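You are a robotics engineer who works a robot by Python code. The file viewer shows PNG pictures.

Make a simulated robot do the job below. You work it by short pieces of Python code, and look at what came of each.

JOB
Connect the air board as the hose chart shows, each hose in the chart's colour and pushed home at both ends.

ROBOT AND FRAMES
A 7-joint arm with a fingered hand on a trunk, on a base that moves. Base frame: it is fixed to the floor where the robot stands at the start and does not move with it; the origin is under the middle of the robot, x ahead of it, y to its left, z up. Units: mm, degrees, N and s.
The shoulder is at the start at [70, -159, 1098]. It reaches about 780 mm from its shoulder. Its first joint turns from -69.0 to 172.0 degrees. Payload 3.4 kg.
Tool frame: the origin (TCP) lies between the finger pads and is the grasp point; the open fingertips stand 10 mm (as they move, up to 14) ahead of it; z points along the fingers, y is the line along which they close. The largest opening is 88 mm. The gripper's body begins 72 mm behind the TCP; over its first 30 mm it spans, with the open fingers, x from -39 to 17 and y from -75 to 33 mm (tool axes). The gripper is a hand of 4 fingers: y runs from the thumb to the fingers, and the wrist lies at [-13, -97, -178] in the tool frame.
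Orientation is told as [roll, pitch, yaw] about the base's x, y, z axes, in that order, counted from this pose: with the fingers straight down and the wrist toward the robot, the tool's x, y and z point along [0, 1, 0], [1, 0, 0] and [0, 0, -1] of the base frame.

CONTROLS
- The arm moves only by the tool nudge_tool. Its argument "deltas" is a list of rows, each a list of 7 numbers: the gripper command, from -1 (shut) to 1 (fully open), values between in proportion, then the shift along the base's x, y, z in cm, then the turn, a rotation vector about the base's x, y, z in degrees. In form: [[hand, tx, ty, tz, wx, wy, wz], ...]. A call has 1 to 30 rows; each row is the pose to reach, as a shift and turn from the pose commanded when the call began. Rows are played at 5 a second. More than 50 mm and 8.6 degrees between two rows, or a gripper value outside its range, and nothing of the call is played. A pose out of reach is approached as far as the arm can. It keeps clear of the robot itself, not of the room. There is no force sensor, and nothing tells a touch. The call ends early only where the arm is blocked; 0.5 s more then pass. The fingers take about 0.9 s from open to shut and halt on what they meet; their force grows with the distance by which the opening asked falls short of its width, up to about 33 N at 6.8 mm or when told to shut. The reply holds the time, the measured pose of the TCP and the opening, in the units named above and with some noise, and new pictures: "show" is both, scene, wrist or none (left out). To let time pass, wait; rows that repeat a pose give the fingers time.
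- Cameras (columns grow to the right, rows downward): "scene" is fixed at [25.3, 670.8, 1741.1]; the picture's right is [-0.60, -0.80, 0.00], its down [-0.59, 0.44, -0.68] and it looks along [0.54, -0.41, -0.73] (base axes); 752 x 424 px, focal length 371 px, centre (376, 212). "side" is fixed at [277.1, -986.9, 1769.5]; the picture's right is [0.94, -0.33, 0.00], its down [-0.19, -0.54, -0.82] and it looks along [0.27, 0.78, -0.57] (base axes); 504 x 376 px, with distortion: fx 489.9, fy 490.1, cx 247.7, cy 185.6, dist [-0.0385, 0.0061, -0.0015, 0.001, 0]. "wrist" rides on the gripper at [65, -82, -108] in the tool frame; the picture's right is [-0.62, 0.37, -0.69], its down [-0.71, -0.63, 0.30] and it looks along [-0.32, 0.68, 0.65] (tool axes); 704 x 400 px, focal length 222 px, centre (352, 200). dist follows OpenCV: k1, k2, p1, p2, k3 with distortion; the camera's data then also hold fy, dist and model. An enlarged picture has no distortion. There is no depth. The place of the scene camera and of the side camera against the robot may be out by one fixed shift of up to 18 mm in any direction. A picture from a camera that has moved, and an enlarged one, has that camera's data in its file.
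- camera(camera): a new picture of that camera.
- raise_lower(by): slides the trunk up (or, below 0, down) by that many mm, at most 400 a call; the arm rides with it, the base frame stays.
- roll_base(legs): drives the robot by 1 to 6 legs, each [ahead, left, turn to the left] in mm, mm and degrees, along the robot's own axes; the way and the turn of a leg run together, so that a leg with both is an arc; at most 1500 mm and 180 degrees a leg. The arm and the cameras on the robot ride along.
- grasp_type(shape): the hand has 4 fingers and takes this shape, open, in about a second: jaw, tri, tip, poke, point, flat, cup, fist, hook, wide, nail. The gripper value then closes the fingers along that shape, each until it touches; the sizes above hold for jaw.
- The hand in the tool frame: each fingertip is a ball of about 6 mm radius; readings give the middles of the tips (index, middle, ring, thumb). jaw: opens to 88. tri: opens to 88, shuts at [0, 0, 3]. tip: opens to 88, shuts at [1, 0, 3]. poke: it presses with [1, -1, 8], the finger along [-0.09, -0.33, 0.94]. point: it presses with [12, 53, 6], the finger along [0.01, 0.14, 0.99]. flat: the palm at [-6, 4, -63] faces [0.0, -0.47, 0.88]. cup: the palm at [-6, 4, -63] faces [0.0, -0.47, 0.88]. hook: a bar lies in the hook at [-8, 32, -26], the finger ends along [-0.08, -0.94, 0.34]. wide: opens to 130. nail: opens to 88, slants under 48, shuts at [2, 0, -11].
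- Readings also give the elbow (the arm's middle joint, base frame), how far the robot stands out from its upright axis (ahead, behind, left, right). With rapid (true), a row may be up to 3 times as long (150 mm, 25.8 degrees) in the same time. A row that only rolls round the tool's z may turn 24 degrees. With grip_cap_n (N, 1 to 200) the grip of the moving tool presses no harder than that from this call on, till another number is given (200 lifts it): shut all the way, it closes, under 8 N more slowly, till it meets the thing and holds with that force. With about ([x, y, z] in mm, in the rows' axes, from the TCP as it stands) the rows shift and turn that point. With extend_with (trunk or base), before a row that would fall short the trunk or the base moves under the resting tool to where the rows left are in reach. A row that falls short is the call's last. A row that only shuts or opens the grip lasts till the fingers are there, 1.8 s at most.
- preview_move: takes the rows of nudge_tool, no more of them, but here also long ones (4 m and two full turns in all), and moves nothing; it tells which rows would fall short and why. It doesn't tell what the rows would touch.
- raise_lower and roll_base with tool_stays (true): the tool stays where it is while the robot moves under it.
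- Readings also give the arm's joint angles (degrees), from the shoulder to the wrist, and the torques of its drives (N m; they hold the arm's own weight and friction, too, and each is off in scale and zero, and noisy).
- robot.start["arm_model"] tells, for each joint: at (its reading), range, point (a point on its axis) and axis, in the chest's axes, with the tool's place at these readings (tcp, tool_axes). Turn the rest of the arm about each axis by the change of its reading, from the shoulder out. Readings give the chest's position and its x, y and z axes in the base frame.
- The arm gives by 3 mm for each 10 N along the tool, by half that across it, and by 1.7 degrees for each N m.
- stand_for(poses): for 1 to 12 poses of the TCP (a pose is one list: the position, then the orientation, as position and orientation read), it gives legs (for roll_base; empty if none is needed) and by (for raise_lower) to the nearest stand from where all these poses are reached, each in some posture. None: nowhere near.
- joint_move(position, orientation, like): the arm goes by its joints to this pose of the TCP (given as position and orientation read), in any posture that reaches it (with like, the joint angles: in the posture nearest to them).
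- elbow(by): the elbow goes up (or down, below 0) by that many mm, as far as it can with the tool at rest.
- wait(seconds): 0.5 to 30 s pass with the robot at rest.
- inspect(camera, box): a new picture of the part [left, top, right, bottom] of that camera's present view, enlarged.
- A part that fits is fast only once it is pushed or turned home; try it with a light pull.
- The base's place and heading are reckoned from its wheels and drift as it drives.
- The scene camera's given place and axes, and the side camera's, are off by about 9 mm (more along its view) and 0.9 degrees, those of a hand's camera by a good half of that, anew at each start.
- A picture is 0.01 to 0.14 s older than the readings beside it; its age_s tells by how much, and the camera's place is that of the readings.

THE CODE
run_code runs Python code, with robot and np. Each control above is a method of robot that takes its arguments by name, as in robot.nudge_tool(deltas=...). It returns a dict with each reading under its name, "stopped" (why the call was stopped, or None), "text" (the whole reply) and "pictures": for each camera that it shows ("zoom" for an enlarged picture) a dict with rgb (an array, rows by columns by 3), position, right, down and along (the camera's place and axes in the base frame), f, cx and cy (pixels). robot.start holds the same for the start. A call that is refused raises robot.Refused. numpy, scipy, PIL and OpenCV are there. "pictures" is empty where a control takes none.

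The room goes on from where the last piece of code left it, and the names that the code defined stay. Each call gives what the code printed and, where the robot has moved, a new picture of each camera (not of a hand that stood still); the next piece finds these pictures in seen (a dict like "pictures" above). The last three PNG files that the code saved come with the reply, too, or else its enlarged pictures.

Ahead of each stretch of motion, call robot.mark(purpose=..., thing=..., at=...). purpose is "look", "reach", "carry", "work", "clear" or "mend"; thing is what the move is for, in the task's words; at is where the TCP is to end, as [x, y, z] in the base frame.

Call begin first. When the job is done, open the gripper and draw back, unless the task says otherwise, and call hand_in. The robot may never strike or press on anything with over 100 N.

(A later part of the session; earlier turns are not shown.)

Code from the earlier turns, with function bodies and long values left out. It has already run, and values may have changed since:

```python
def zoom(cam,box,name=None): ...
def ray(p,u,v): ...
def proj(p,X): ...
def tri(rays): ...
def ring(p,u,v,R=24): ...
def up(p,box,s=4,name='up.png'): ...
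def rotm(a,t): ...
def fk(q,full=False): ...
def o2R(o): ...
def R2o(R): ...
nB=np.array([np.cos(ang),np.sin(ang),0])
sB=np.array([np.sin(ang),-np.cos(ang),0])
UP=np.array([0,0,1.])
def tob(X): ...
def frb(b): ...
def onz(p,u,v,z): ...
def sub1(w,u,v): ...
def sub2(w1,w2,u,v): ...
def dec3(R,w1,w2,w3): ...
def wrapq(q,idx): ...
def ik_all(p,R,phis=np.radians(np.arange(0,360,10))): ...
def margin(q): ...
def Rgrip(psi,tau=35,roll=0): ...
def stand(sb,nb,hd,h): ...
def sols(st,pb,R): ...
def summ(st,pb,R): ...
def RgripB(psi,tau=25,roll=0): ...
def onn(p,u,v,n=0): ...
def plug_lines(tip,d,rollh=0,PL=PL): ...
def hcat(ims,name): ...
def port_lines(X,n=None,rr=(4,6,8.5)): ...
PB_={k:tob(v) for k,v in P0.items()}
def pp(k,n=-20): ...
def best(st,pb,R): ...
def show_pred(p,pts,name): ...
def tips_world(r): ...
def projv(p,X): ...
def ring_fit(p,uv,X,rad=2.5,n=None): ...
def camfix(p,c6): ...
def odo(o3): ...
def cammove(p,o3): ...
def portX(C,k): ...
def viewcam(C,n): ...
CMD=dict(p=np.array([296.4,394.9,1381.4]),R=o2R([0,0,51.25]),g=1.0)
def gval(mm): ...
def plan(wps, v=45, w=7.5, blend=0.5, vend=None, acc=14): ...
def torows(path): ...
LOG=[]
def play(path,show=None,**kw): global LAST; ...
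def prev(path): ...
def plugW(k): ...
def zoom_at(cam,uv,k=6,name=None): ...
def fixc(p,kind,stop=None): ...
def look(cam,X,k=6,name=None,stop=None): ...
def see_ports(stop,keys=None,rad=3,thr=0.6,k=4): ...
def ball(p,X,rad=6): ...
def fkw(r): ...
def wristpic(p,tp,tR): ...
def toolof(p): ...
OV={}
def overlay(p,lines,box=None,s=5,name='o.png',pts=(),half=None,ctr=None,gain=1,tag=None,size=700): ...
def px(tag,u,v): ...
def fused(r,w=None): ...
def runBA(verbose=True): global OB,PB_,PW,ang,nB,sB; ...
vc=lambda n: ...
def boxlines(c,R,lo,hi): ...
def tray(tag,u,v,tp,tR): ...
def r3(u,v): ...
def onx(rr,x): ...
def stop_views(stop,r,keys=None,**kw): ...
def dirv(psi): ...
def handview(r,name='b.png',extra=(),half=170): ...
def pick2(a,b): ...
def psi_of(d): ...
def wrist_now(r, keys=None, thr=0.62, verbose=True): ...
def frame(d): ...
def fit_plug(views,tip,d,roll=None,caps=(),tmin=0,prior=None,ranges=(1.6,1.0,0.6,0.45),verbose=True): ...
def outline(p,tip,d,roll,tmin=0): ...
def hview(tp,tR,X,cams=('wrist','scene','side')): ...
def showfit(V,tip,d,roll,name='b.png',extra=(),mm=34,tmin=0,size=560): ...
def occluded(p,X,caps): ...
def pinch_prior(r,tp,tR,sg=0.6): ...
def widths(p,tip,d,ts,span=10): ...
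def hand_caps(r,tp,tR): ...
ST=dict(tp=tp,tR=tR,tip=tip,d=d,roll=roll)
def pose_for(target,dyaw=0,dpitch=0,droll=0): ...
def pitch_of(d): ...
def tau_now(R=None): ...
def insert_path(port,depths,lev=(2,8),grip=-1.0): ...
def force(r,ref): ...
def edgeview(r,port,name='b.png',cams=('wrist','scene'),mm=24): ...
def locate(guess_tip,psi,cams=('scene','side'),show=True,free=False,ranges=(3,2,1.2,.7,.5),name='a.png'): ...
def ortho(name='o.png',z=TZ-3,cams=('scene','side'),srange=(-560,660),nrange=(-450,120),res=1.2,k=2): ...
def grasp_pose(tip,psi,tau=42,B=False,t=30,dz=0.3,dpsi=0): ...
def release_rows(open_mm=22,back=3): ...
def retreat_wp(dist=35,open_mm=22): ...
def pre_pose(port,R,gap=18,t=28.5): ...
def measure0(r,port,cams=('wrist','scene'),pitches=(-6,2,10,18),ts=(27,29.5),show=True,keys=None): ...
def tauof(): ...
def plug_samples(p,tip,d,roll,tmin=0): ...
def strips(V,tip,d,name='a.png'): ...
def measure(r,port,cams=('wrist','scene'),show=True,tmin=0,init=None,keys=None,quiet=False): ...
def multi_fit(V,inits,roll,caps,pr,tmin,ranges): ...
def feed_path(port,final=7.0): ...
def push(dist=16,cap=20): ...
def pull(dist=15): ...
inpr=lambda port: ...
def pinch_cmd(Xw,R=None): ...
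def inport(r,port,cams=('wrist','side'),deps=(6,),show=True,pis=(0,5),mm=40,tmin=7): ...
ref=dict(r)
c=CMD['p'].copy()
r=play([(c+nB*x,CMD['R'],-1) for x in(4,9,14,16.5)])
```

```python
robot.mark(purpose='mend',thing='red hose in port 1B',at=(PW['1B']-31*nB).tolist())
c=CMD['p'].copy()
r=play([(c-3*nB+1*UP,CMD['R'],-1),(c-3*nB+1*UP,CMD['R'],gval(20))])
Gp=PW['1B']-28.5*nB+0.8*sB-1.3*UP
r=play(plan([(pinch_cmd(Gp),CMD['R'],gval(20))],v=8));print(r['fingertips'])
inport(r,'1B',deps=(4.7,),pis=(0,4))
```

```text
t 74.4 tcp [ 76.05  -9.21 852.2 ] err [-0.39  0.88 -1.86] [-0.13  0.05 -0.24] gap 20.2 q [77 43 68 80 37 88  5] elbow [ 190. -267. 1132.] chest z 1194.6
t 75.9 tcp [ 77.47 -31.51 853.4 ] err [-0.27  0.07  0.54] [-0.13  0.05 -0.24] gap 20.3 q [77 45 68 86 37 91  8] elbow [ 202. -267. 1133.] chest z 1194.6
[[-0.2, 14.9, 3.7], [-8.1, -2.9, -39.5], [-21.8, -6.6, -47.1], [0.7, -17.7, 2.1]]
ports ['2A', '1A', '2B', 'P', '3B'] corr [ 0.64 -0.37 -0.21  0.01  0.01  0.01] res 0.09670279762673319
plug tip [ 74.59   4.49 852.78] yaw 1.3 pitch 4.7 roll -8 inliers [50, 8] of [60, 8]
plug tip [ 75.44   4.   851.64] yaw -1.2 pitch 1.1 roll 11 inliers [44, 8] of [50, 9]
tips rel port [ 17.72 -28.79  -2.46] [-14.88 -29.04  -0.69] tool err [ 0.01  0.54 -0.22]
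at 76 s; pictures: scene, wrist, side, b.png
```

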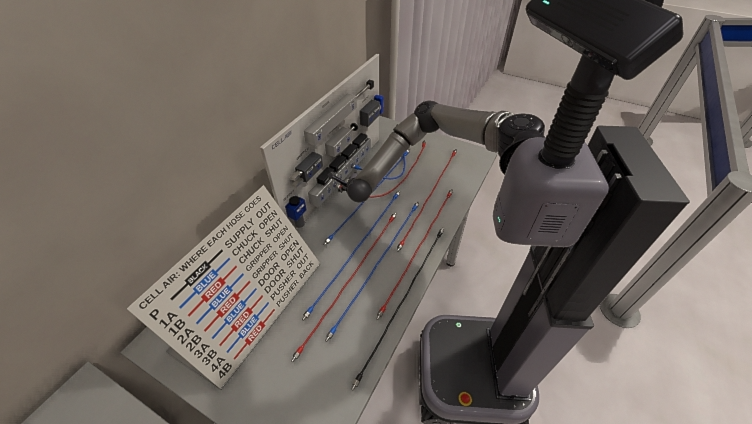

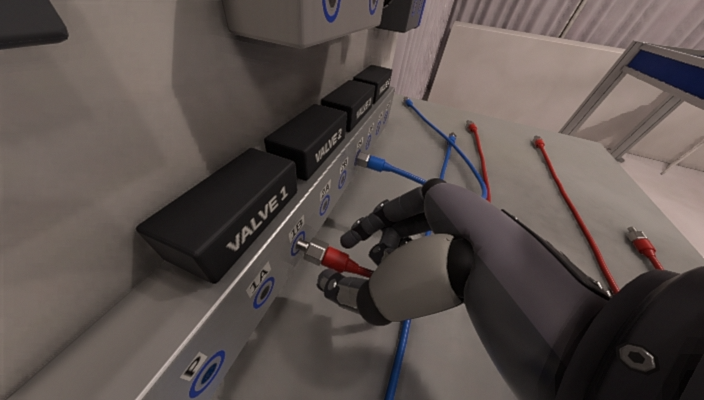

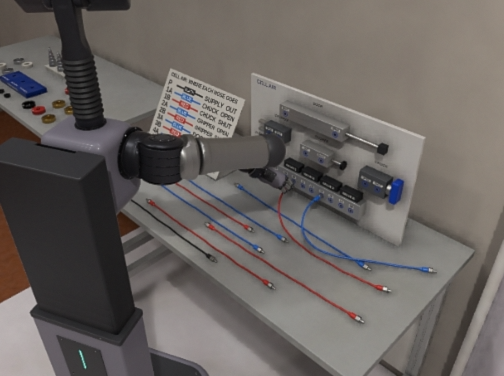

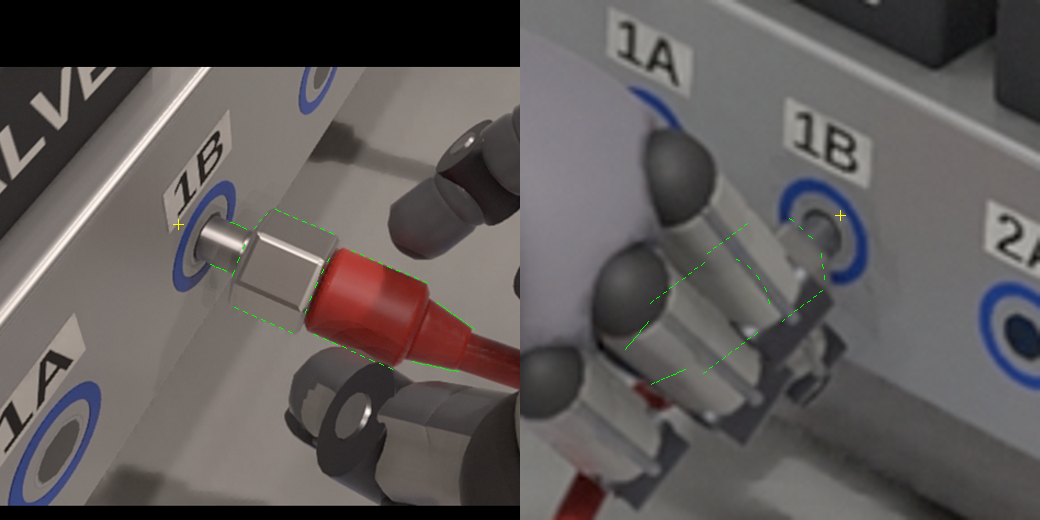

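```python
ref=dict(r)
r=play([(CMD['p'],CMD['R'],-1)]*4,grip_cap_n=26);print('F',force(r,ref),r['fingertips'])
inport(r,'1B',deps=(4.5,),pis=(0,4))
```

```text
t 78.0 tcp [ 77.71 -33.07 855.2 ] err [-0.04 -1.49  2.34] [-0.05 -0.13 -0.34] gap 5.7 q [77 45 68 86 37 91  8] elbow [ 204. -266. 1137.] chest z 1194.2
F [-1.3   0.98 -5.92] [[2.5, 1.6, 1.4], [-8.2, -3.1, -47.7], [-21.2, -5.4, -54.7], [0.0, -4.2, 0.8]]
ports ['2A', '1A', '2B', 'P', '3B'] corr [ 0.72 -0.32  0.9   0.03  0.   -0.04] res 0.16453485224485578
plug tip [ 74.68   3.35 852.72] yaw -1.2 pitch 7.1 roll -8 inliers [35, 9] of [35, 10]
plug tip [ 74.77   3.   852.47] yaw -2.9 pitch 3.2 roll 17 inliers [31, 5] of [33, 5]
tips rel port [  4.64 -29.19   3.99] [ -1.17 -31.41   2.75] tool err [ 0.23 -0.39  2.72]
at 78 s; pictures: scene, wrist, side, b.png
```

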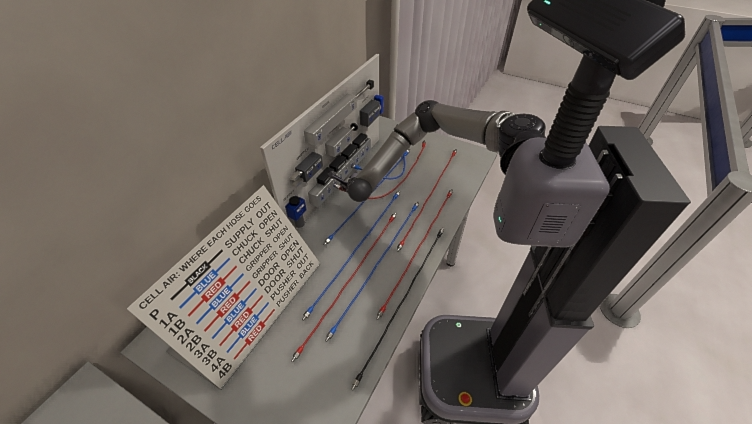

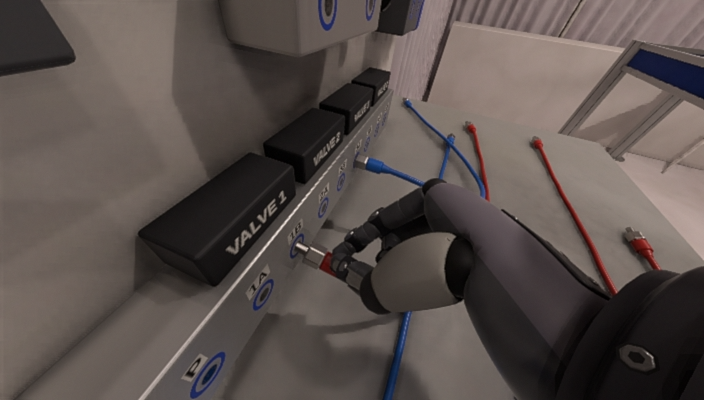

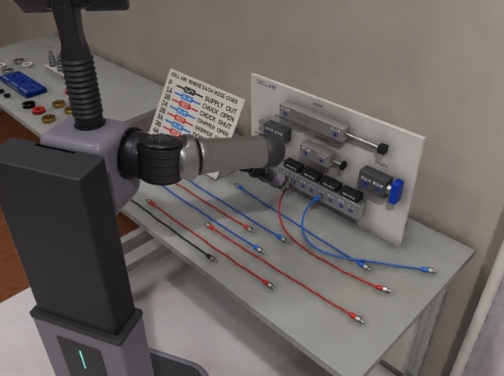

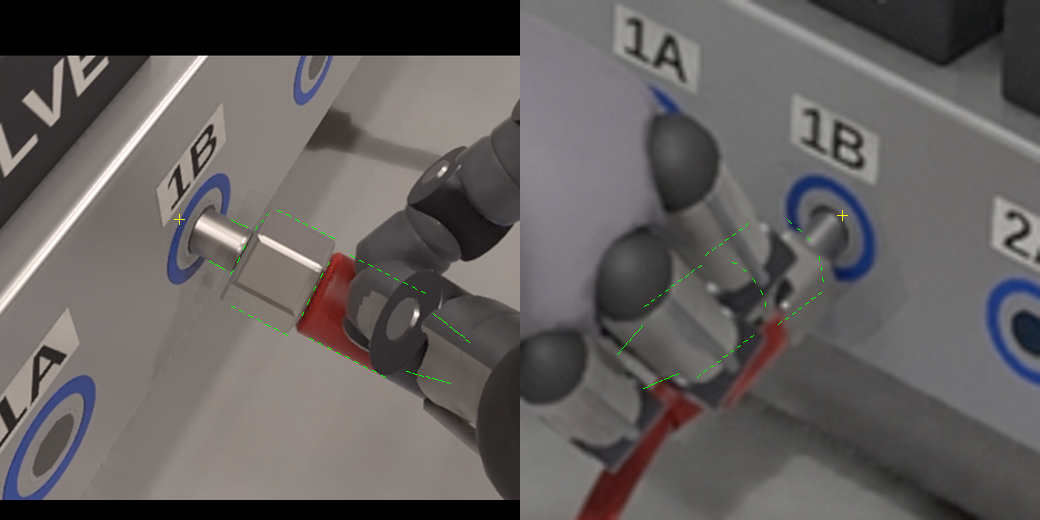

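```python
r=play([(CMD['p']+1.5*UP,CMD['R'],gval(21))]);print(r['fingertips'])
inport(r,'1B',deps=(2.5,4),pis=(1,6,11))
```

```text
t 78.7 tcp [ 76.17 -30.98 853.7 ] err [-1.57  0.6  -0.66] [-0.    0.   -0.14] gap 22.5 q [77 45 68 86 37 91  8] elbow [ 201. -268. 1136.] chest z 1193.9
[[-0.3, 19.1, 2.8], [-7.9, -3.6, -40.2], [-21.6, -5.2, -46.6], [0.8, -17.3, 2.9]]
ports ['2A', '1A', '2B', 'P', '3B'] corr [ 0.17 -0.46 -0.19  0.01  0.01 -0.08] res 0.12845767697206156
plug tip [ 74.71   3.77 852.58] yaw 2.0 pitch 5.6 roll -7 inliers [55, 6] of [58, 8]
plug tip [ 75.17   3.66 851.79] yaw 0.9 pitch 3.6 roll -4 inliers [51, 7] of [58, 9]
tips rel port [ 21.64 -29.7   -0.48] [-14.76 -28.65   0.18] tool err [-0.27  0.32 -0.33]
at 79 s; pictures: scene, wrist, side, b.png
```

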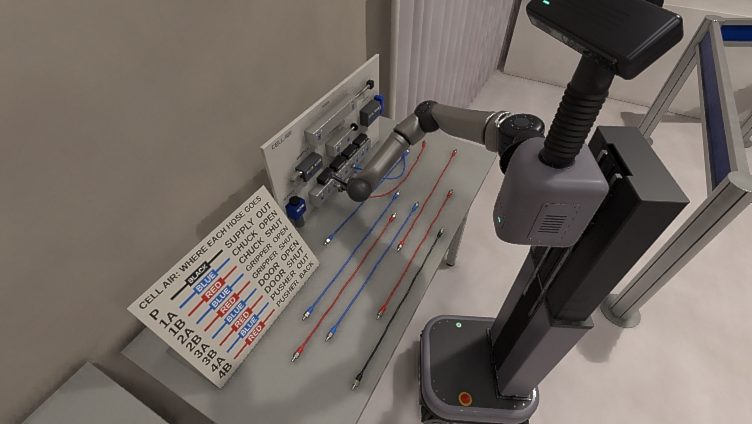

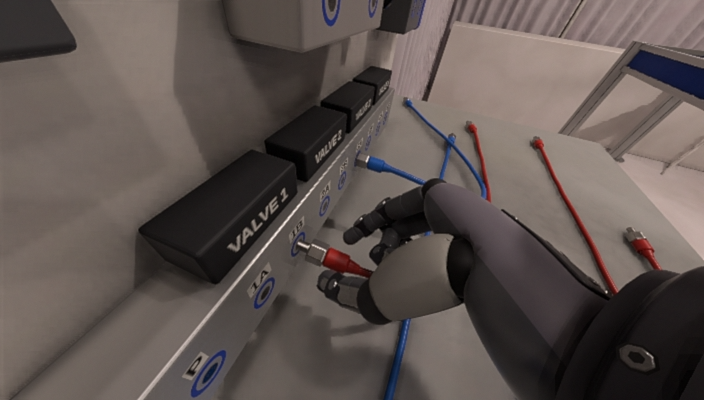

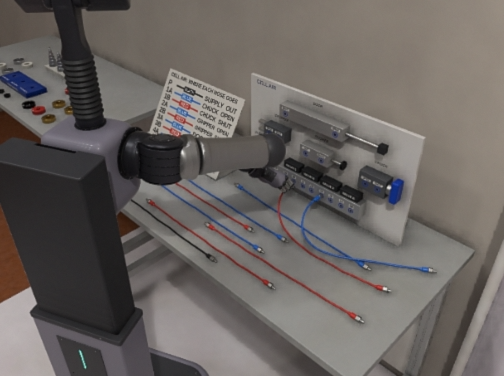

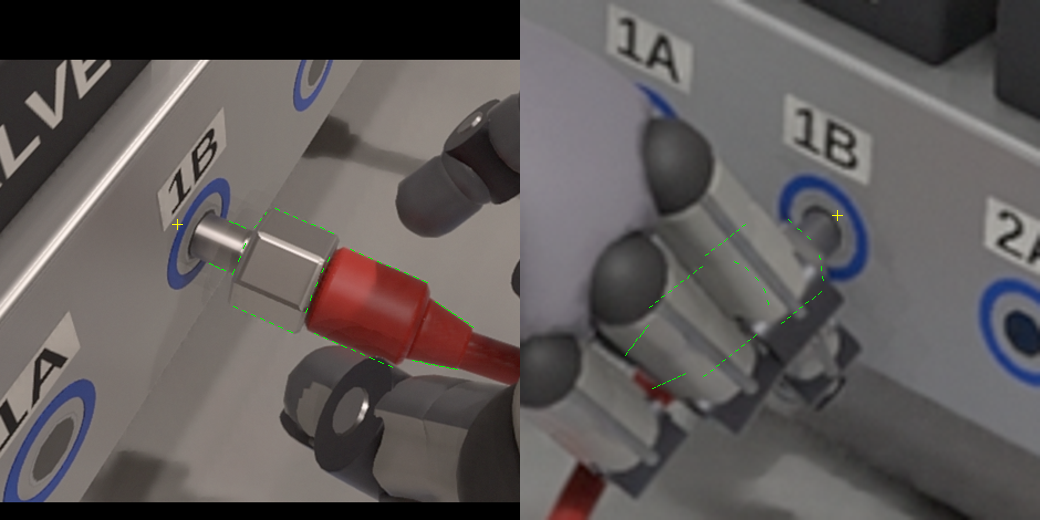

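```python
p_=CMD['p']-5.5*UP+0.5*nB
r=play([(p_,CMD['R'],gval(21))]*2);ref=dict(r)
r=play([(CMD['p'],CMD['R'],-1)]*3,grip_cap_n=18);print('F',force(r,ref),r['fingertips'])
inport(r,'1B',deps=(4,),pis=(0,4))
```

```text
t 79.7 tcp [ 77.2 -31.6 848.5] err [-0.54 -0.52 -0.36] [-0.    0.   -0.14] gap 22.5 q [76 44 67 85 37 91  9] elbow [ 201. -266. 1134.] chest z 1193.9
t 81.4 tcp [ 77.29 -31.87 848.3 ] err [-0.45 -0.79 -0.56] [-0.    0.   -0.14] gap 8.6 q [76 44 67 85 37 91  9] elbow [ 201. -266. 1134.] chest z 1193.9
F [-0.23  0.08  0.82] [[2.3, 9.8, 2.3], [-7.0, -2.9, -45.4], [-20.7, -6.1, -51.5], [0.8, -8.3, 2.5]]
ports ['2A', '1A', '2B', 'P', '3B'] corr [ 0.16 -0.06  0.   -0.01 -0.   -0.12] res 0.16787388449318996
plug tip [ 75.34   3.39 851.54] yaw 2.1 pitch 1.7 roll 64 inliers [50, 7] of [54, 7]
plug tip [ 75.4    2.6  851.41] yaw -0.3 pitch -2.2 roll -11 inliers [42, 6] of [49, 6]
tips rel port [ 12.47 -27.93  -4.21] [ -5.63 -28.82  -5.36] tool err [-0.14 -0.04 -0.67]
at 81 s; pictures: scene, wrist, side, b.png
```

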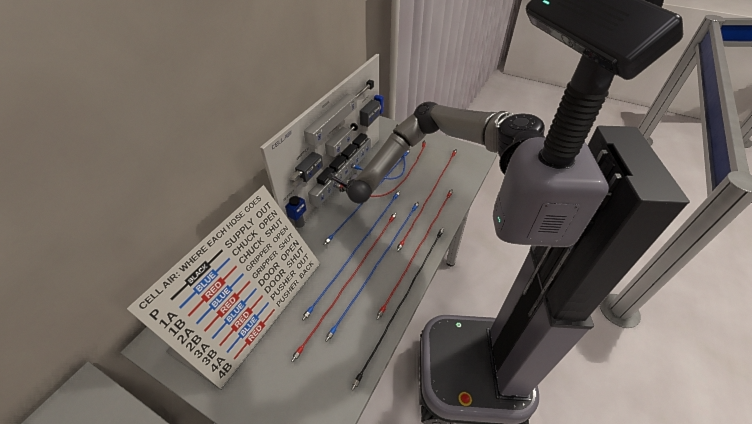

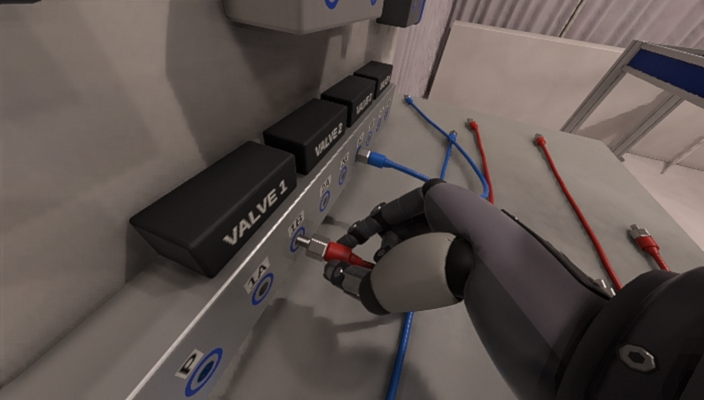

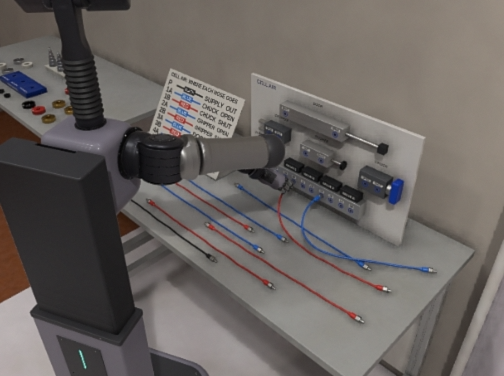

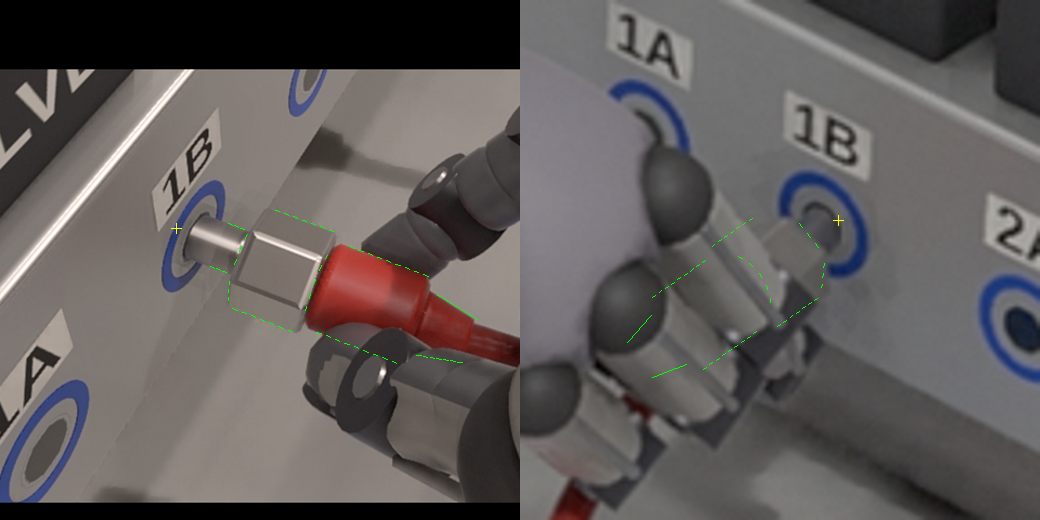

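```python
robot.mark(purpose='work',thing='red hose into port 1B',at=(PW['1B']-20*nB).tolist())
c=CMD['p'].copy()
r=play([(c+nB*x+min(1,x/6)*(-1.5*sB+1.0*UP),CMD['R'],-1) for x in(3,7,11,15,18,20)]);print('F',force(r,ref),r['fingertips'])
edgeview(r,'1B',cams=('wrist','side'),mm=32)
```

```text
t 83.0 tcp [ 76.78 -16.8  847.2 ] err [ 0.54 -5.72 -2.66] [-0.27  0.32 -0.24] gap 8.0 q [76 43 68 80 38 88  6] elbow [ 192. -267. 1132.] chest z 1195.7
F [-0.6  12.93  5.07] [[0.8, 7.9, 2.0], [-7.4, -2.0, -48.9], [-21.5, -3.7, -55.5], [-5.9, -6.0, 0.9]]
at 83 s; pictures: scene, wrist, side, b.png
```

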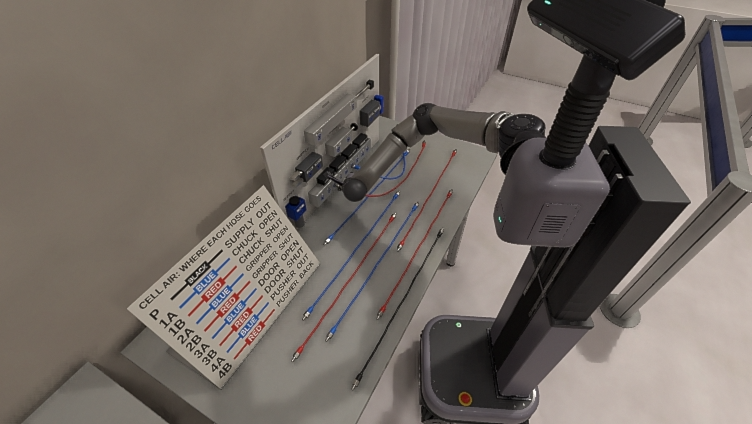

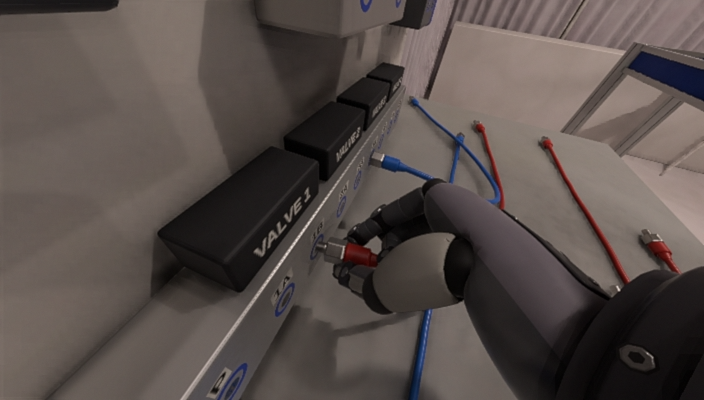

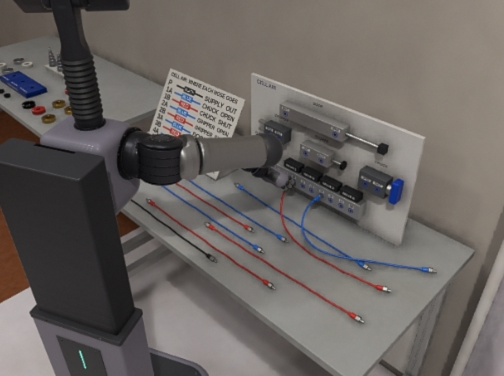

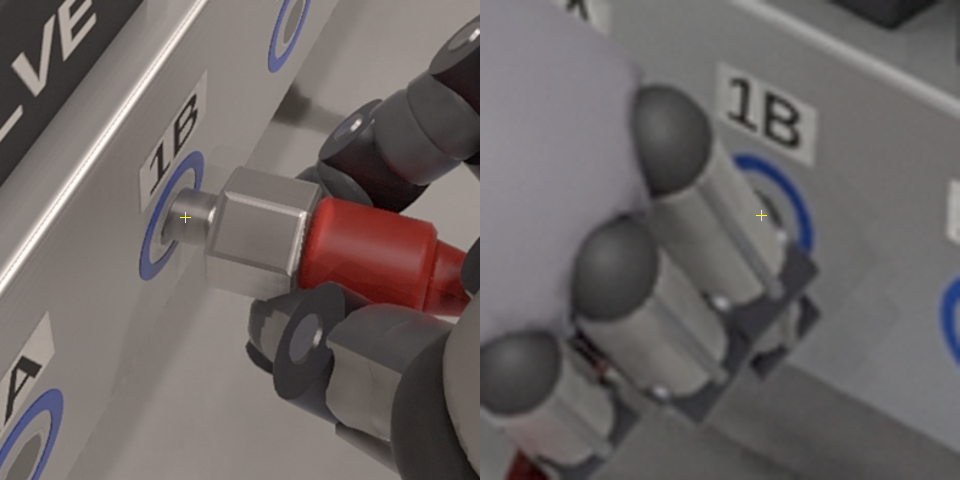

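```python
robot.mark(purpose='mend',thing='red hose in port 1B',at=(PW['1B']-45*nB).tolist())
c=CMD['p'].copy()
r=play([(c-5*nB-1*UP,CMD['R'],-1),(c-7*nB-1*UP,CMD['R'],-1),(c-7*nB-1*UP,CMD['R'],gval(20))])
Gp=PW['1B']-41.5*nB+1.0*sB-1.5*UP
r=play(plan([(pinch_cmd(Gp)+0.8*UP-1.0*sB,CMD['R'],gval(20))],v=10));print(r['fingertips'])
inport(r,'1B',deps=(4.5,),pis=(0,4))
```

```text
t 84.4 tcp [ 75.71 -17.62 849.9 ] err [-0.53  0.47  1.04] [ 0.    0.   -0.24] gap 20.9 q [77 43 67 82 37 89  7] elbow [ 192. -265. 1134.] chest z 1194.1
t 85.8 tcp [ 76.8  -43.77 852.7 ] err [-0.14  0.81 -0.76] [ 0.    0.   -0.24] gap 21.0 q [76 46 68 90 36 93 10] elbow [ 208. -272. 1132.] chest z 1193.7
[[0.4, 16.8, 3.3], [-7.3, -2.4, -40.0], [-20.8, -5.5, -46.3], [-0.4, -17.0, 2.8]]
ports ['1A', '2A', '2B', 'P', '3B'] corr [-0.03  0.35 -0.32  0.01  0.01 -0.02] res 0.11109474855501845
plug tip [ 74.89   5.22 851.95] yaw 4.2 pitch -0.5 roll -7 inliers [57, 10] of [60, 12]
plug tip [ 74.97   5.37 853.57] yaw 1.7 pitch 6.5 roll -24 inliers [28, 11] of [37, 13]
tips rel port [ 18.33 -41.46  -1.69] [-15.48 -42.26  -1.85] tool err [-0.48  0.68 -0.74]
at 86 s; pictures: scene, wrist, side, b.png
```

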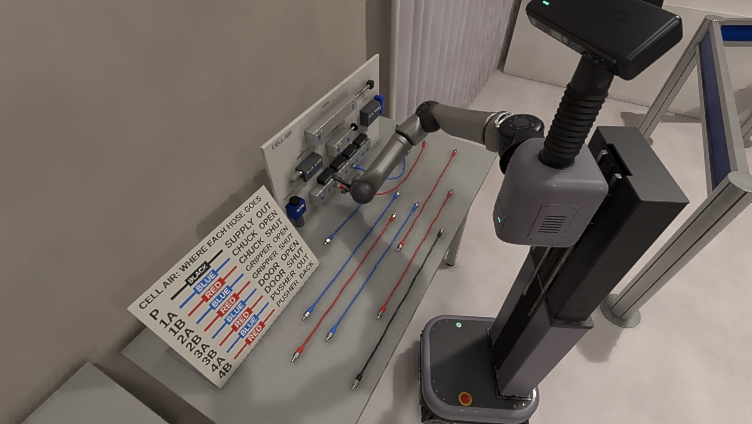

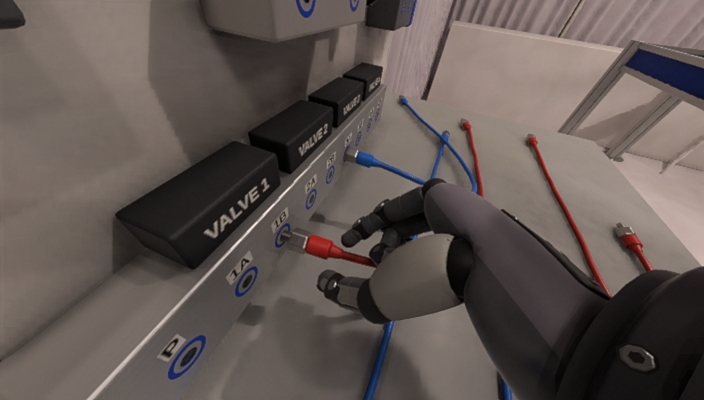

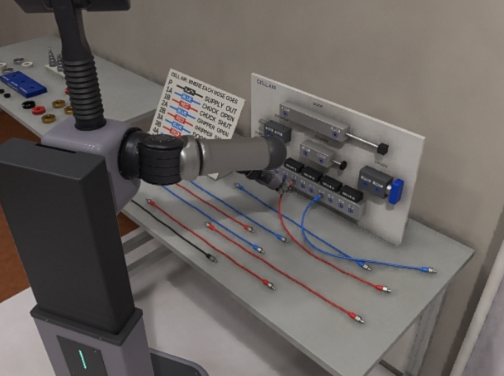

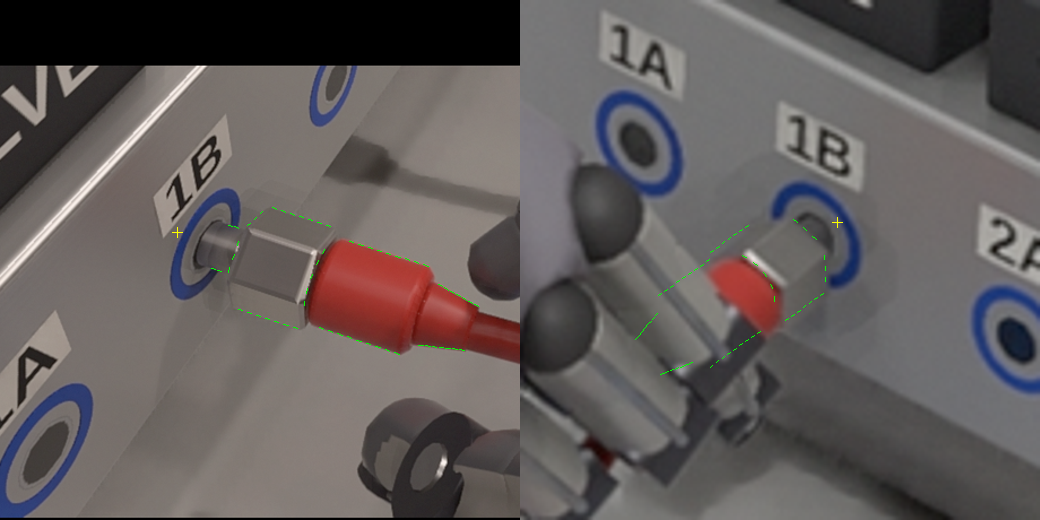

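```python
p_=CMD['p']+1.0*UP+1.5*sB
r=play([(p_,CMD['R'],gval(20)),(p_,CMD['R'],-1),(p_,CMD['R'],-1)],grip_cap_n=8);ref=dict(r);print(r['fingertips'])
inport(r,'1B',deps=(5,),pis=(0,4))
```

```text
t 87.6 tcp [ 77.35 -45.15 854.8 ] err [-1.1  -0.57  0.34] [ 0.    0.   -0.24] gap 0.0 q [76 46 68 90 36 94 10] elbow [ 210. -270. 1134.] chest z 1193.7
[[0.1, 5.9, 4.3], [-7.5, -3.3, -45.3], [-20.9, -6.5, -49.7], [0.2, -7.5, 3.2]]
ports ['2A', '1A', '2B', 'P', '3B'] corr [ 0.02 -0.5  -0.17 -0.01 -0.   -0.02] res 0.08265614668795251
plug tip [ 75.07   5.7  851.7 ] yaw 2.6 pitch 2.4 roll 56 inliers [50, 13] of [50, 15]
plug tip [ 75.01   5.72 851.79] yaw 2.8 pitch 2.6 roll 56 inliers [49, 12] of [50, 16]
tips rel port [  9.31 -42.3   -1.19] [ -4.09 -42.9   -0.31] tool err [-0.1  -0.64 -0.29]
at 88 s; pictures: scene, wrist, side, b.png
```

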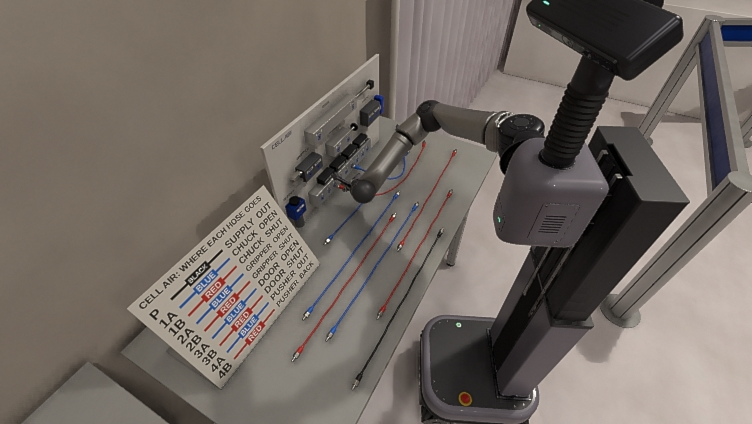

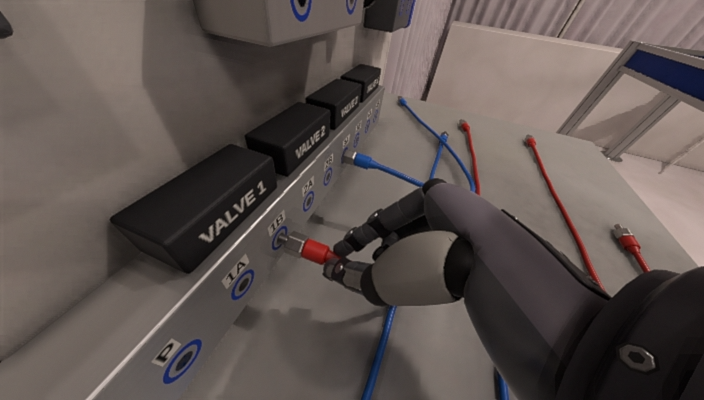

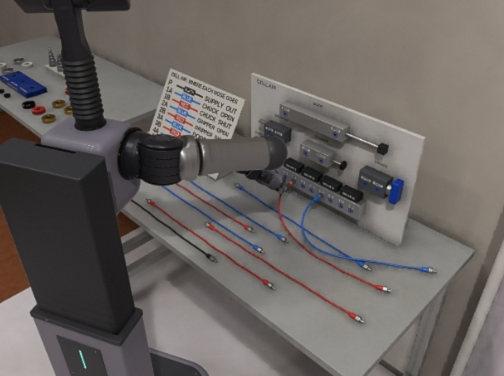

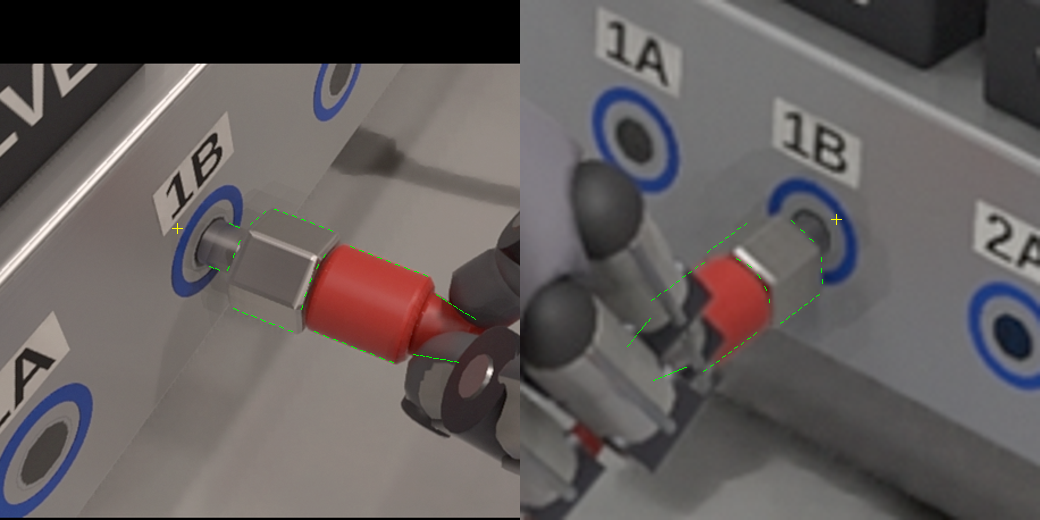

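```python
robot.mark(purpose='work',thing='red hose into port 1B',at=(PW['1B']-33*nB).tolist())
c=CMD['p'].copy()
r=play([(c+nB*x+min(1,x/6)*(-1.8*sB+0.8*UP),CMD['R'],-1) for x in(3,7,11,15,18,21)]);print('F',force(r,ref),r['fingertips'])
inport(r,'1B',deps=(7,9.5,12),pis=(1,),tmin=12)
```

```text
t 89.5 tcp [ 77.25 -31.74 859.  ] err [ 0.6  -8.15  3.74] [-0.18  0.14 -0.24] gap 0.0 q [77 45 69 86 37 91  7] elbow [ 205. -268. 1132.] chest z 1193.5
F [ 0.75 12.26 -5.7 ] [[2.1, 3.7, 4.1], [-7.5, -3.3, -45.3], [-20.8, -4.9, -52.0], [-7.9, -5.2, 0.6]]
ports ['1A', '2A', 'P'] corr [-1.35 -0.99  0.88  0.   -0.   -0.04] res 0.21125393961312966
plug tip [ 74.97   5.04 851.98] yaw -0.1 pitch 1.1 roll 13 inliers [31, 11] of [34, 13]
plug tip [ 75.42   9.97 850.49] yaw -1.0 pitch -1.8 roll -8 inliers [29, 10] of [31, 11]
tips rel port [  5.76 -26.97   4.72] [ -3.19 -36.71   0.65] tool err [ 0.33 -7.67  3.34]
at 89 s; pictures: scene, wrist, side, b.png
```

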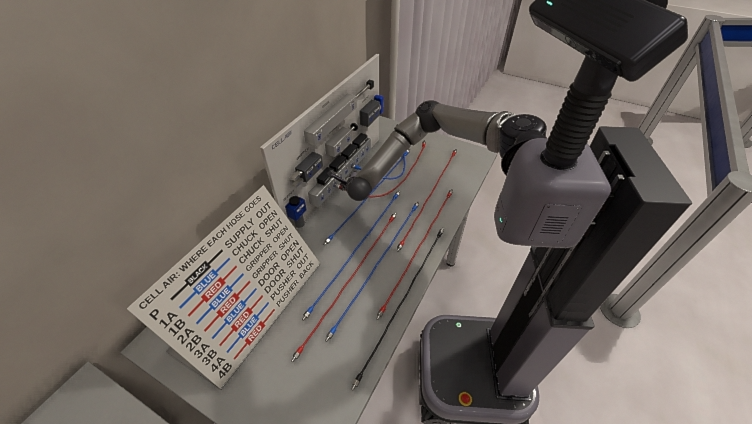

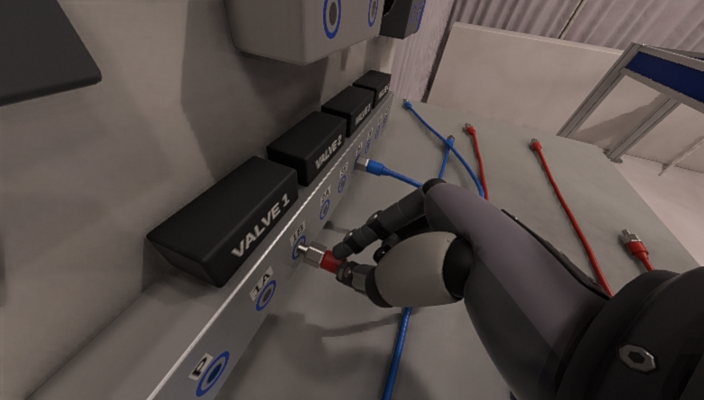

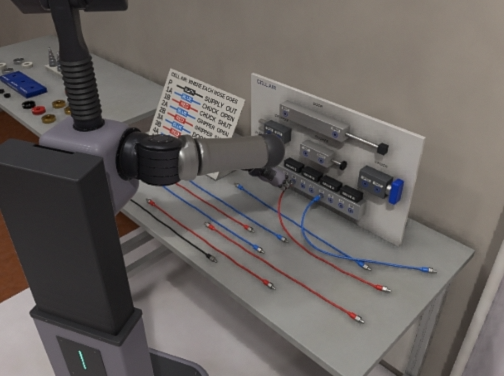

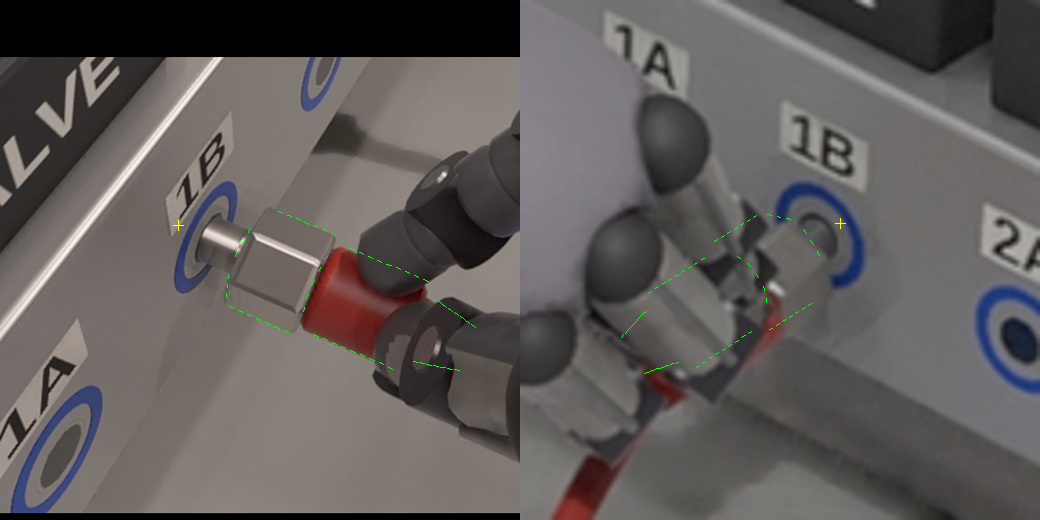

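```python
robot.mark(purpose='mend',thing='red hose in port 1B',at=(PW['1B']-31*nB).tolist())
c=CMD['p'].copy()
r=play([(c-5*nB+1*UP,CMD['R'],-1),(c-9*nB+3*UP,CMD['R'],-1),(c-9*nB+3*UP,CMD['R'],gval(24))])
r=play(plan([(CMD['p']+24*UP-8*nB,CMD['R'],gval(30))],v=15))
r=robot.grasp_type(shape='tri');CMD['g']=1.0
Rn=Rgrip(0,42);Gp=PW['1B']-26.5*nB+1.5*sB-1.0*UP
TRI=np.array([-0.5,0,3.2])
r=play(plan([(CMD['p']-3*UP,Rn,gval(26))],v=15)+[(CMD['p']-3*UP,Rn,gval(26))]);print(r['fingertips'])
inport(r,'1B',deps=(4,5.5),pis=(0,5))
```

```text
t 91.0 tcp [ 76.23 -33.58 858.9 ] err [-0.41 -0.99  0.64] [ 0.    0.   -0.24] gap 24.7 q [77 46 68 88 37 92  8] elbow [ 204. -268. 1138.] chest z 1193.5
t 92.1 tcp [ 76.92 -41.49 882.2 ] err [ 0.27 -0.9  -0.06] [ 0.    0.   -0.24] gap 29.5 q [80 48 69 93 38 96  8] elbow [ 216. -271. 1149.] chest z 1193.5
t 96.8 tcp [ 76.55 -40.42 878.4 ] err [-0.09  0.17 -0.86] [ 0.    0.   -0.24] gap 27.1 q [80 48 68 92 38 95  8] elbow [ 213. -271. 1149.] chest z 1193.5
[[7.5, 18.9, 3.3], [-7.4, 19.2, 3.1], [-21.1, -5.6, -47.5], [0.1, -19.0, 2.0]]
ports ['1A', '2A', '2B', 'P', 'PO'] corr [ 0.16 -0.42 -0.15 -0.02 -0.   -0.07] res 0.27522935410098626
plug tip [ 74.84   4.91 852.65] yaw 0.4 pitch 1.4 roll -7 inliers [47, 26] of [48, 28]
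plug tip [ 74.95   5.26 852.29] yaw 1.2 pitch 2.6 roll -4 inliers [49, 23] of [49, 25]
tips rel port [ 20.35 -32.47  29.1 ] [-17.58 -38.67  25.12] tool err [-0.29  0.42 -0.5 ]
at 97 s; pictures: scene, wrist, side, b.png
```

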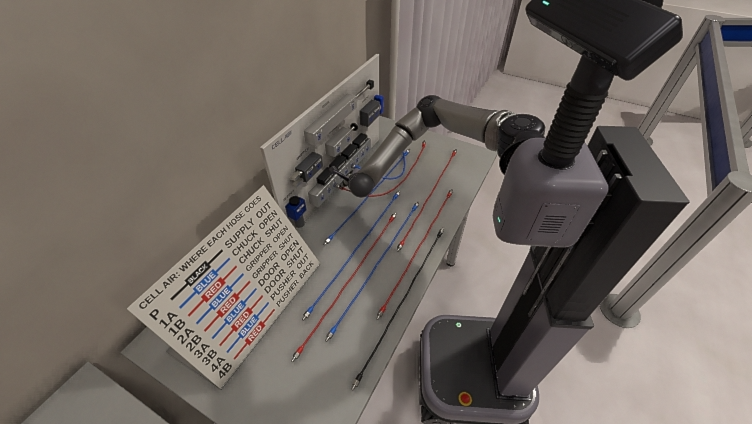

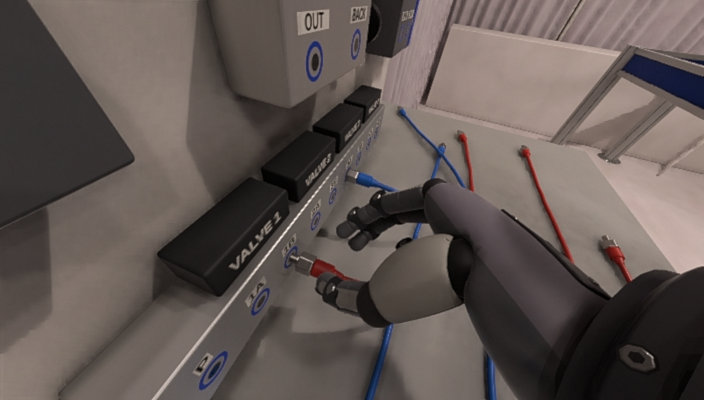

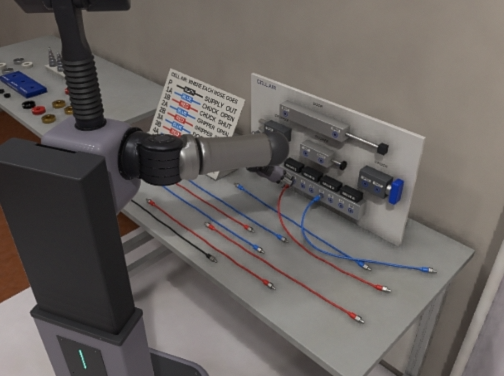

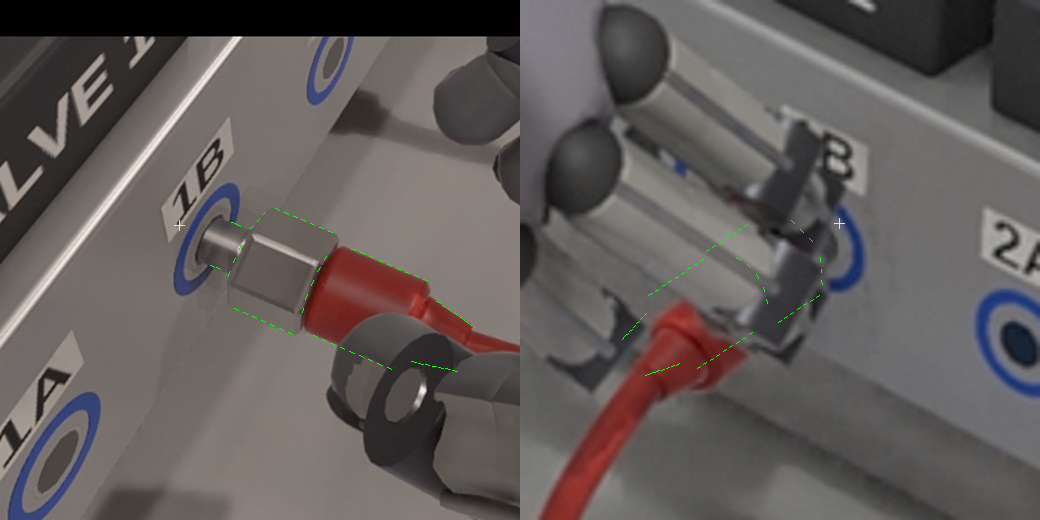

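```python
def px(tag,u,v):
    box,s,p=OV[tag];w=int(round((box[2]-box[0])*s));return box[0]+(u%w+.5)/s,box[1]+(v+.5)/s
Y,e=pick2(('v0',472,340),('v1',656,392));print(tob(Y)-PB_['1B'],e)
d0=PW['1B']-Y;d0/=np.linalg.norm(d0);V=ST['V']
tip,d,rl=multi_fit(V,[(PW['1B']+5*d0,d0)],None,hand_caps(r,ST['tp'],ST['tR']),inpr('1B'),7,(.8,.6,.45))
showfit(V,tip,d,rl,size=520,mm=40,tmin=7)
```

```text
[  4.29 -42.48  -5.36] [0.18086720454620667, 0.18086720454626792]
plug tip [ 75.31   4.93 851.54] yaw 2.7 pitch 5.7 roll 7 inliers [44, 26] of [48, 32]
at 97 s; pictures: b.png
```

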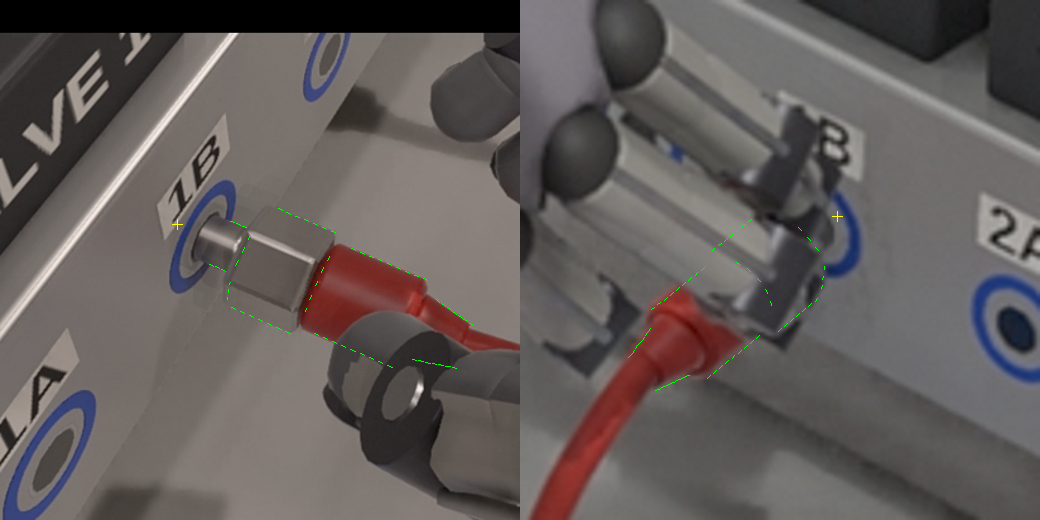

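```python
TRI=np.array([0,0,3.0])
Gp=PW['1B']-26*nB+2.0*sB-3.2*UP
r=play(plan([(Gp-Rn@TRI-0.5*UP,Rn,gval(26))],v=10));ref=dict(r)
r=play([(CMD['p'],CMD['R'],-1)]*2,grip_cap_n=12);print('F',force(r,ref),r['fingertips'])
def tipsrel(r,port):
    tp,tR=wrist_now(r);f=tp+np.array(r['fingertips'])@tR.T;print('tips rel port',[np.round(tob(f[i])-PB_[port],1).tolist() for i in(0,1,3)],'tool err',tob(tp)-tob(CMD['p']))
tipsrel(r,'1B');edgeview(r,'1B',cams=('wrist','side'),mm=36)
```

```text
t 98.3 tcp [ 77.08 -27.31 849.8 ] err [ 0.14  0.7  -0.95] [-0.09 -0.04 -0.24] gap 27.2 q [77 44 68 85 37 91  8] elbow [ 201. -272. 1133.] chest z 1193.5
t 99.9 tcp [ 76.81 -27.18 850.1 ] err [-0.13  0.83 -0.65] [ 0.13 -0.05 -0.24] gap 8.1 q [77 44 68 85 37 91  8] elbow [ 201. -272. 1133.] chest z 1193.5
F [ 0.09 -1.02  0.25] [[6.9, 8.8, 2.9], [-8.1, 8.7, 2.8], [-21.2, -6.7, -49.8], [0.3, -12.1, 1.5]]
ports ['1A', '2A', '2B', 'P', '3B'] corr [-0.02 -0.53  0.58 -0.03 -0.02 -0.09] res 0.17242421270424305
tips rel port [[11.0, -21.0, 1.3], [10.8, -32.2, -8.6], [-9.9, -26.7, -2.1]] tool err [0.15 0.03 0.33]
at 100 s; pictures: scene, wrist, side, b.png
```

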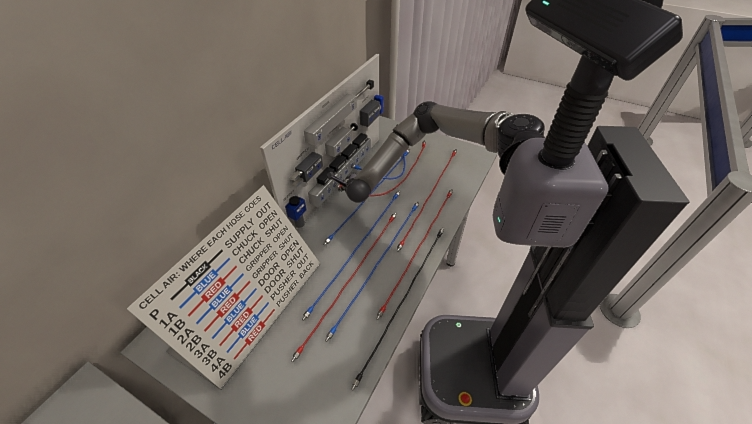

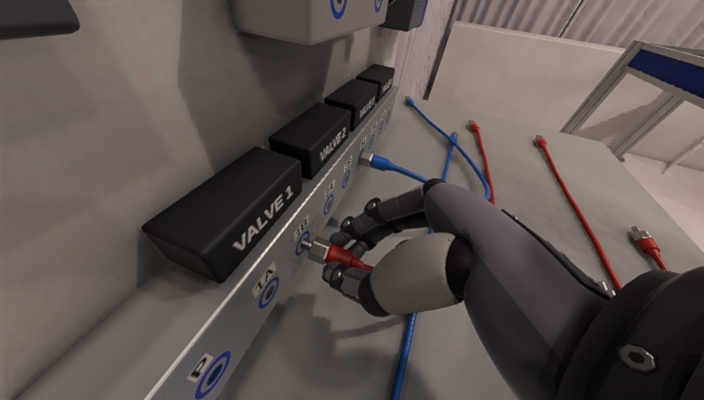

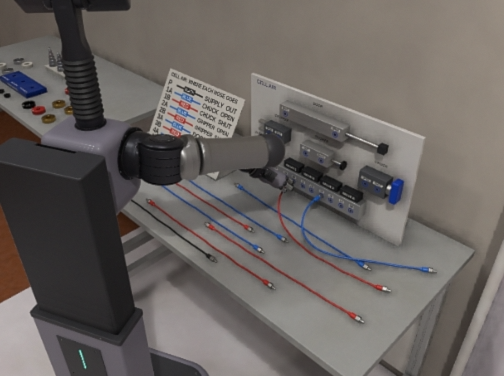

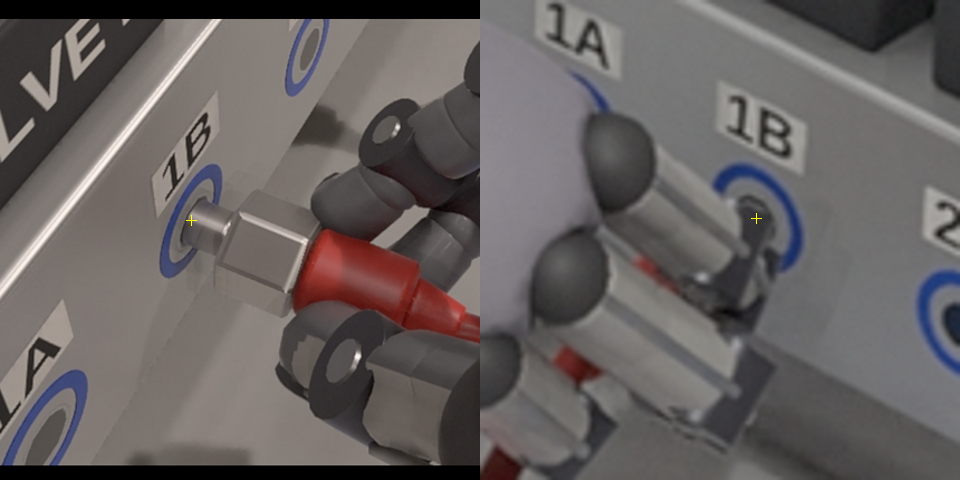

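```python
robot.mark(purpose='work',thing='red hose into port 1B',at=(PW['1B']-20*nB).tolist())
c=CMD['p']+3*UP
r=play([(c-1.5*UP,CMD['R'],-1),(c,CMD['R'],-1),(c+1*nB,CMD['R'],-1),(c+2*nB,CMD['R'],-1)]+[(c+nB*x,CMD['R'],-1) for x in(5,9,13,16,18)],grip_cap_n=25);print('F',force(r,ref),r['fingertips'])
tipsrel(r,'1B');edgeview(r,'1B',cams=('wrist','side'),mm=36)
```

```text
t 102.1 tcp [ 78.17 -22.83 857.  ] err [  1.22 -12.82   3.25] [-0.18  0.14 -0.34] gap 6.4 q [77 44 68 82 38 89  6] elbow [ 198. -268. 1133.] chest z 1193.5
F [-2.49 24.56 -4.11] [[4.1, 8.5, 2.9], [-9.9, 9.8, 2.9], [-21.2, -4.2, -55.3], [-5.0, -9.2, 0.9]]
ports [] corr [0. 0. 0. 0. 0. 0.] res None
tips rel port [[11.1, -15.0, 4.0], [12.3, -25.5, -5.3], [-6.7, -23.0, -0.6]] tool err [ 0.56 -9.95  1.91]
at 102 s; pictures: scene, wrist, side, b.png
```

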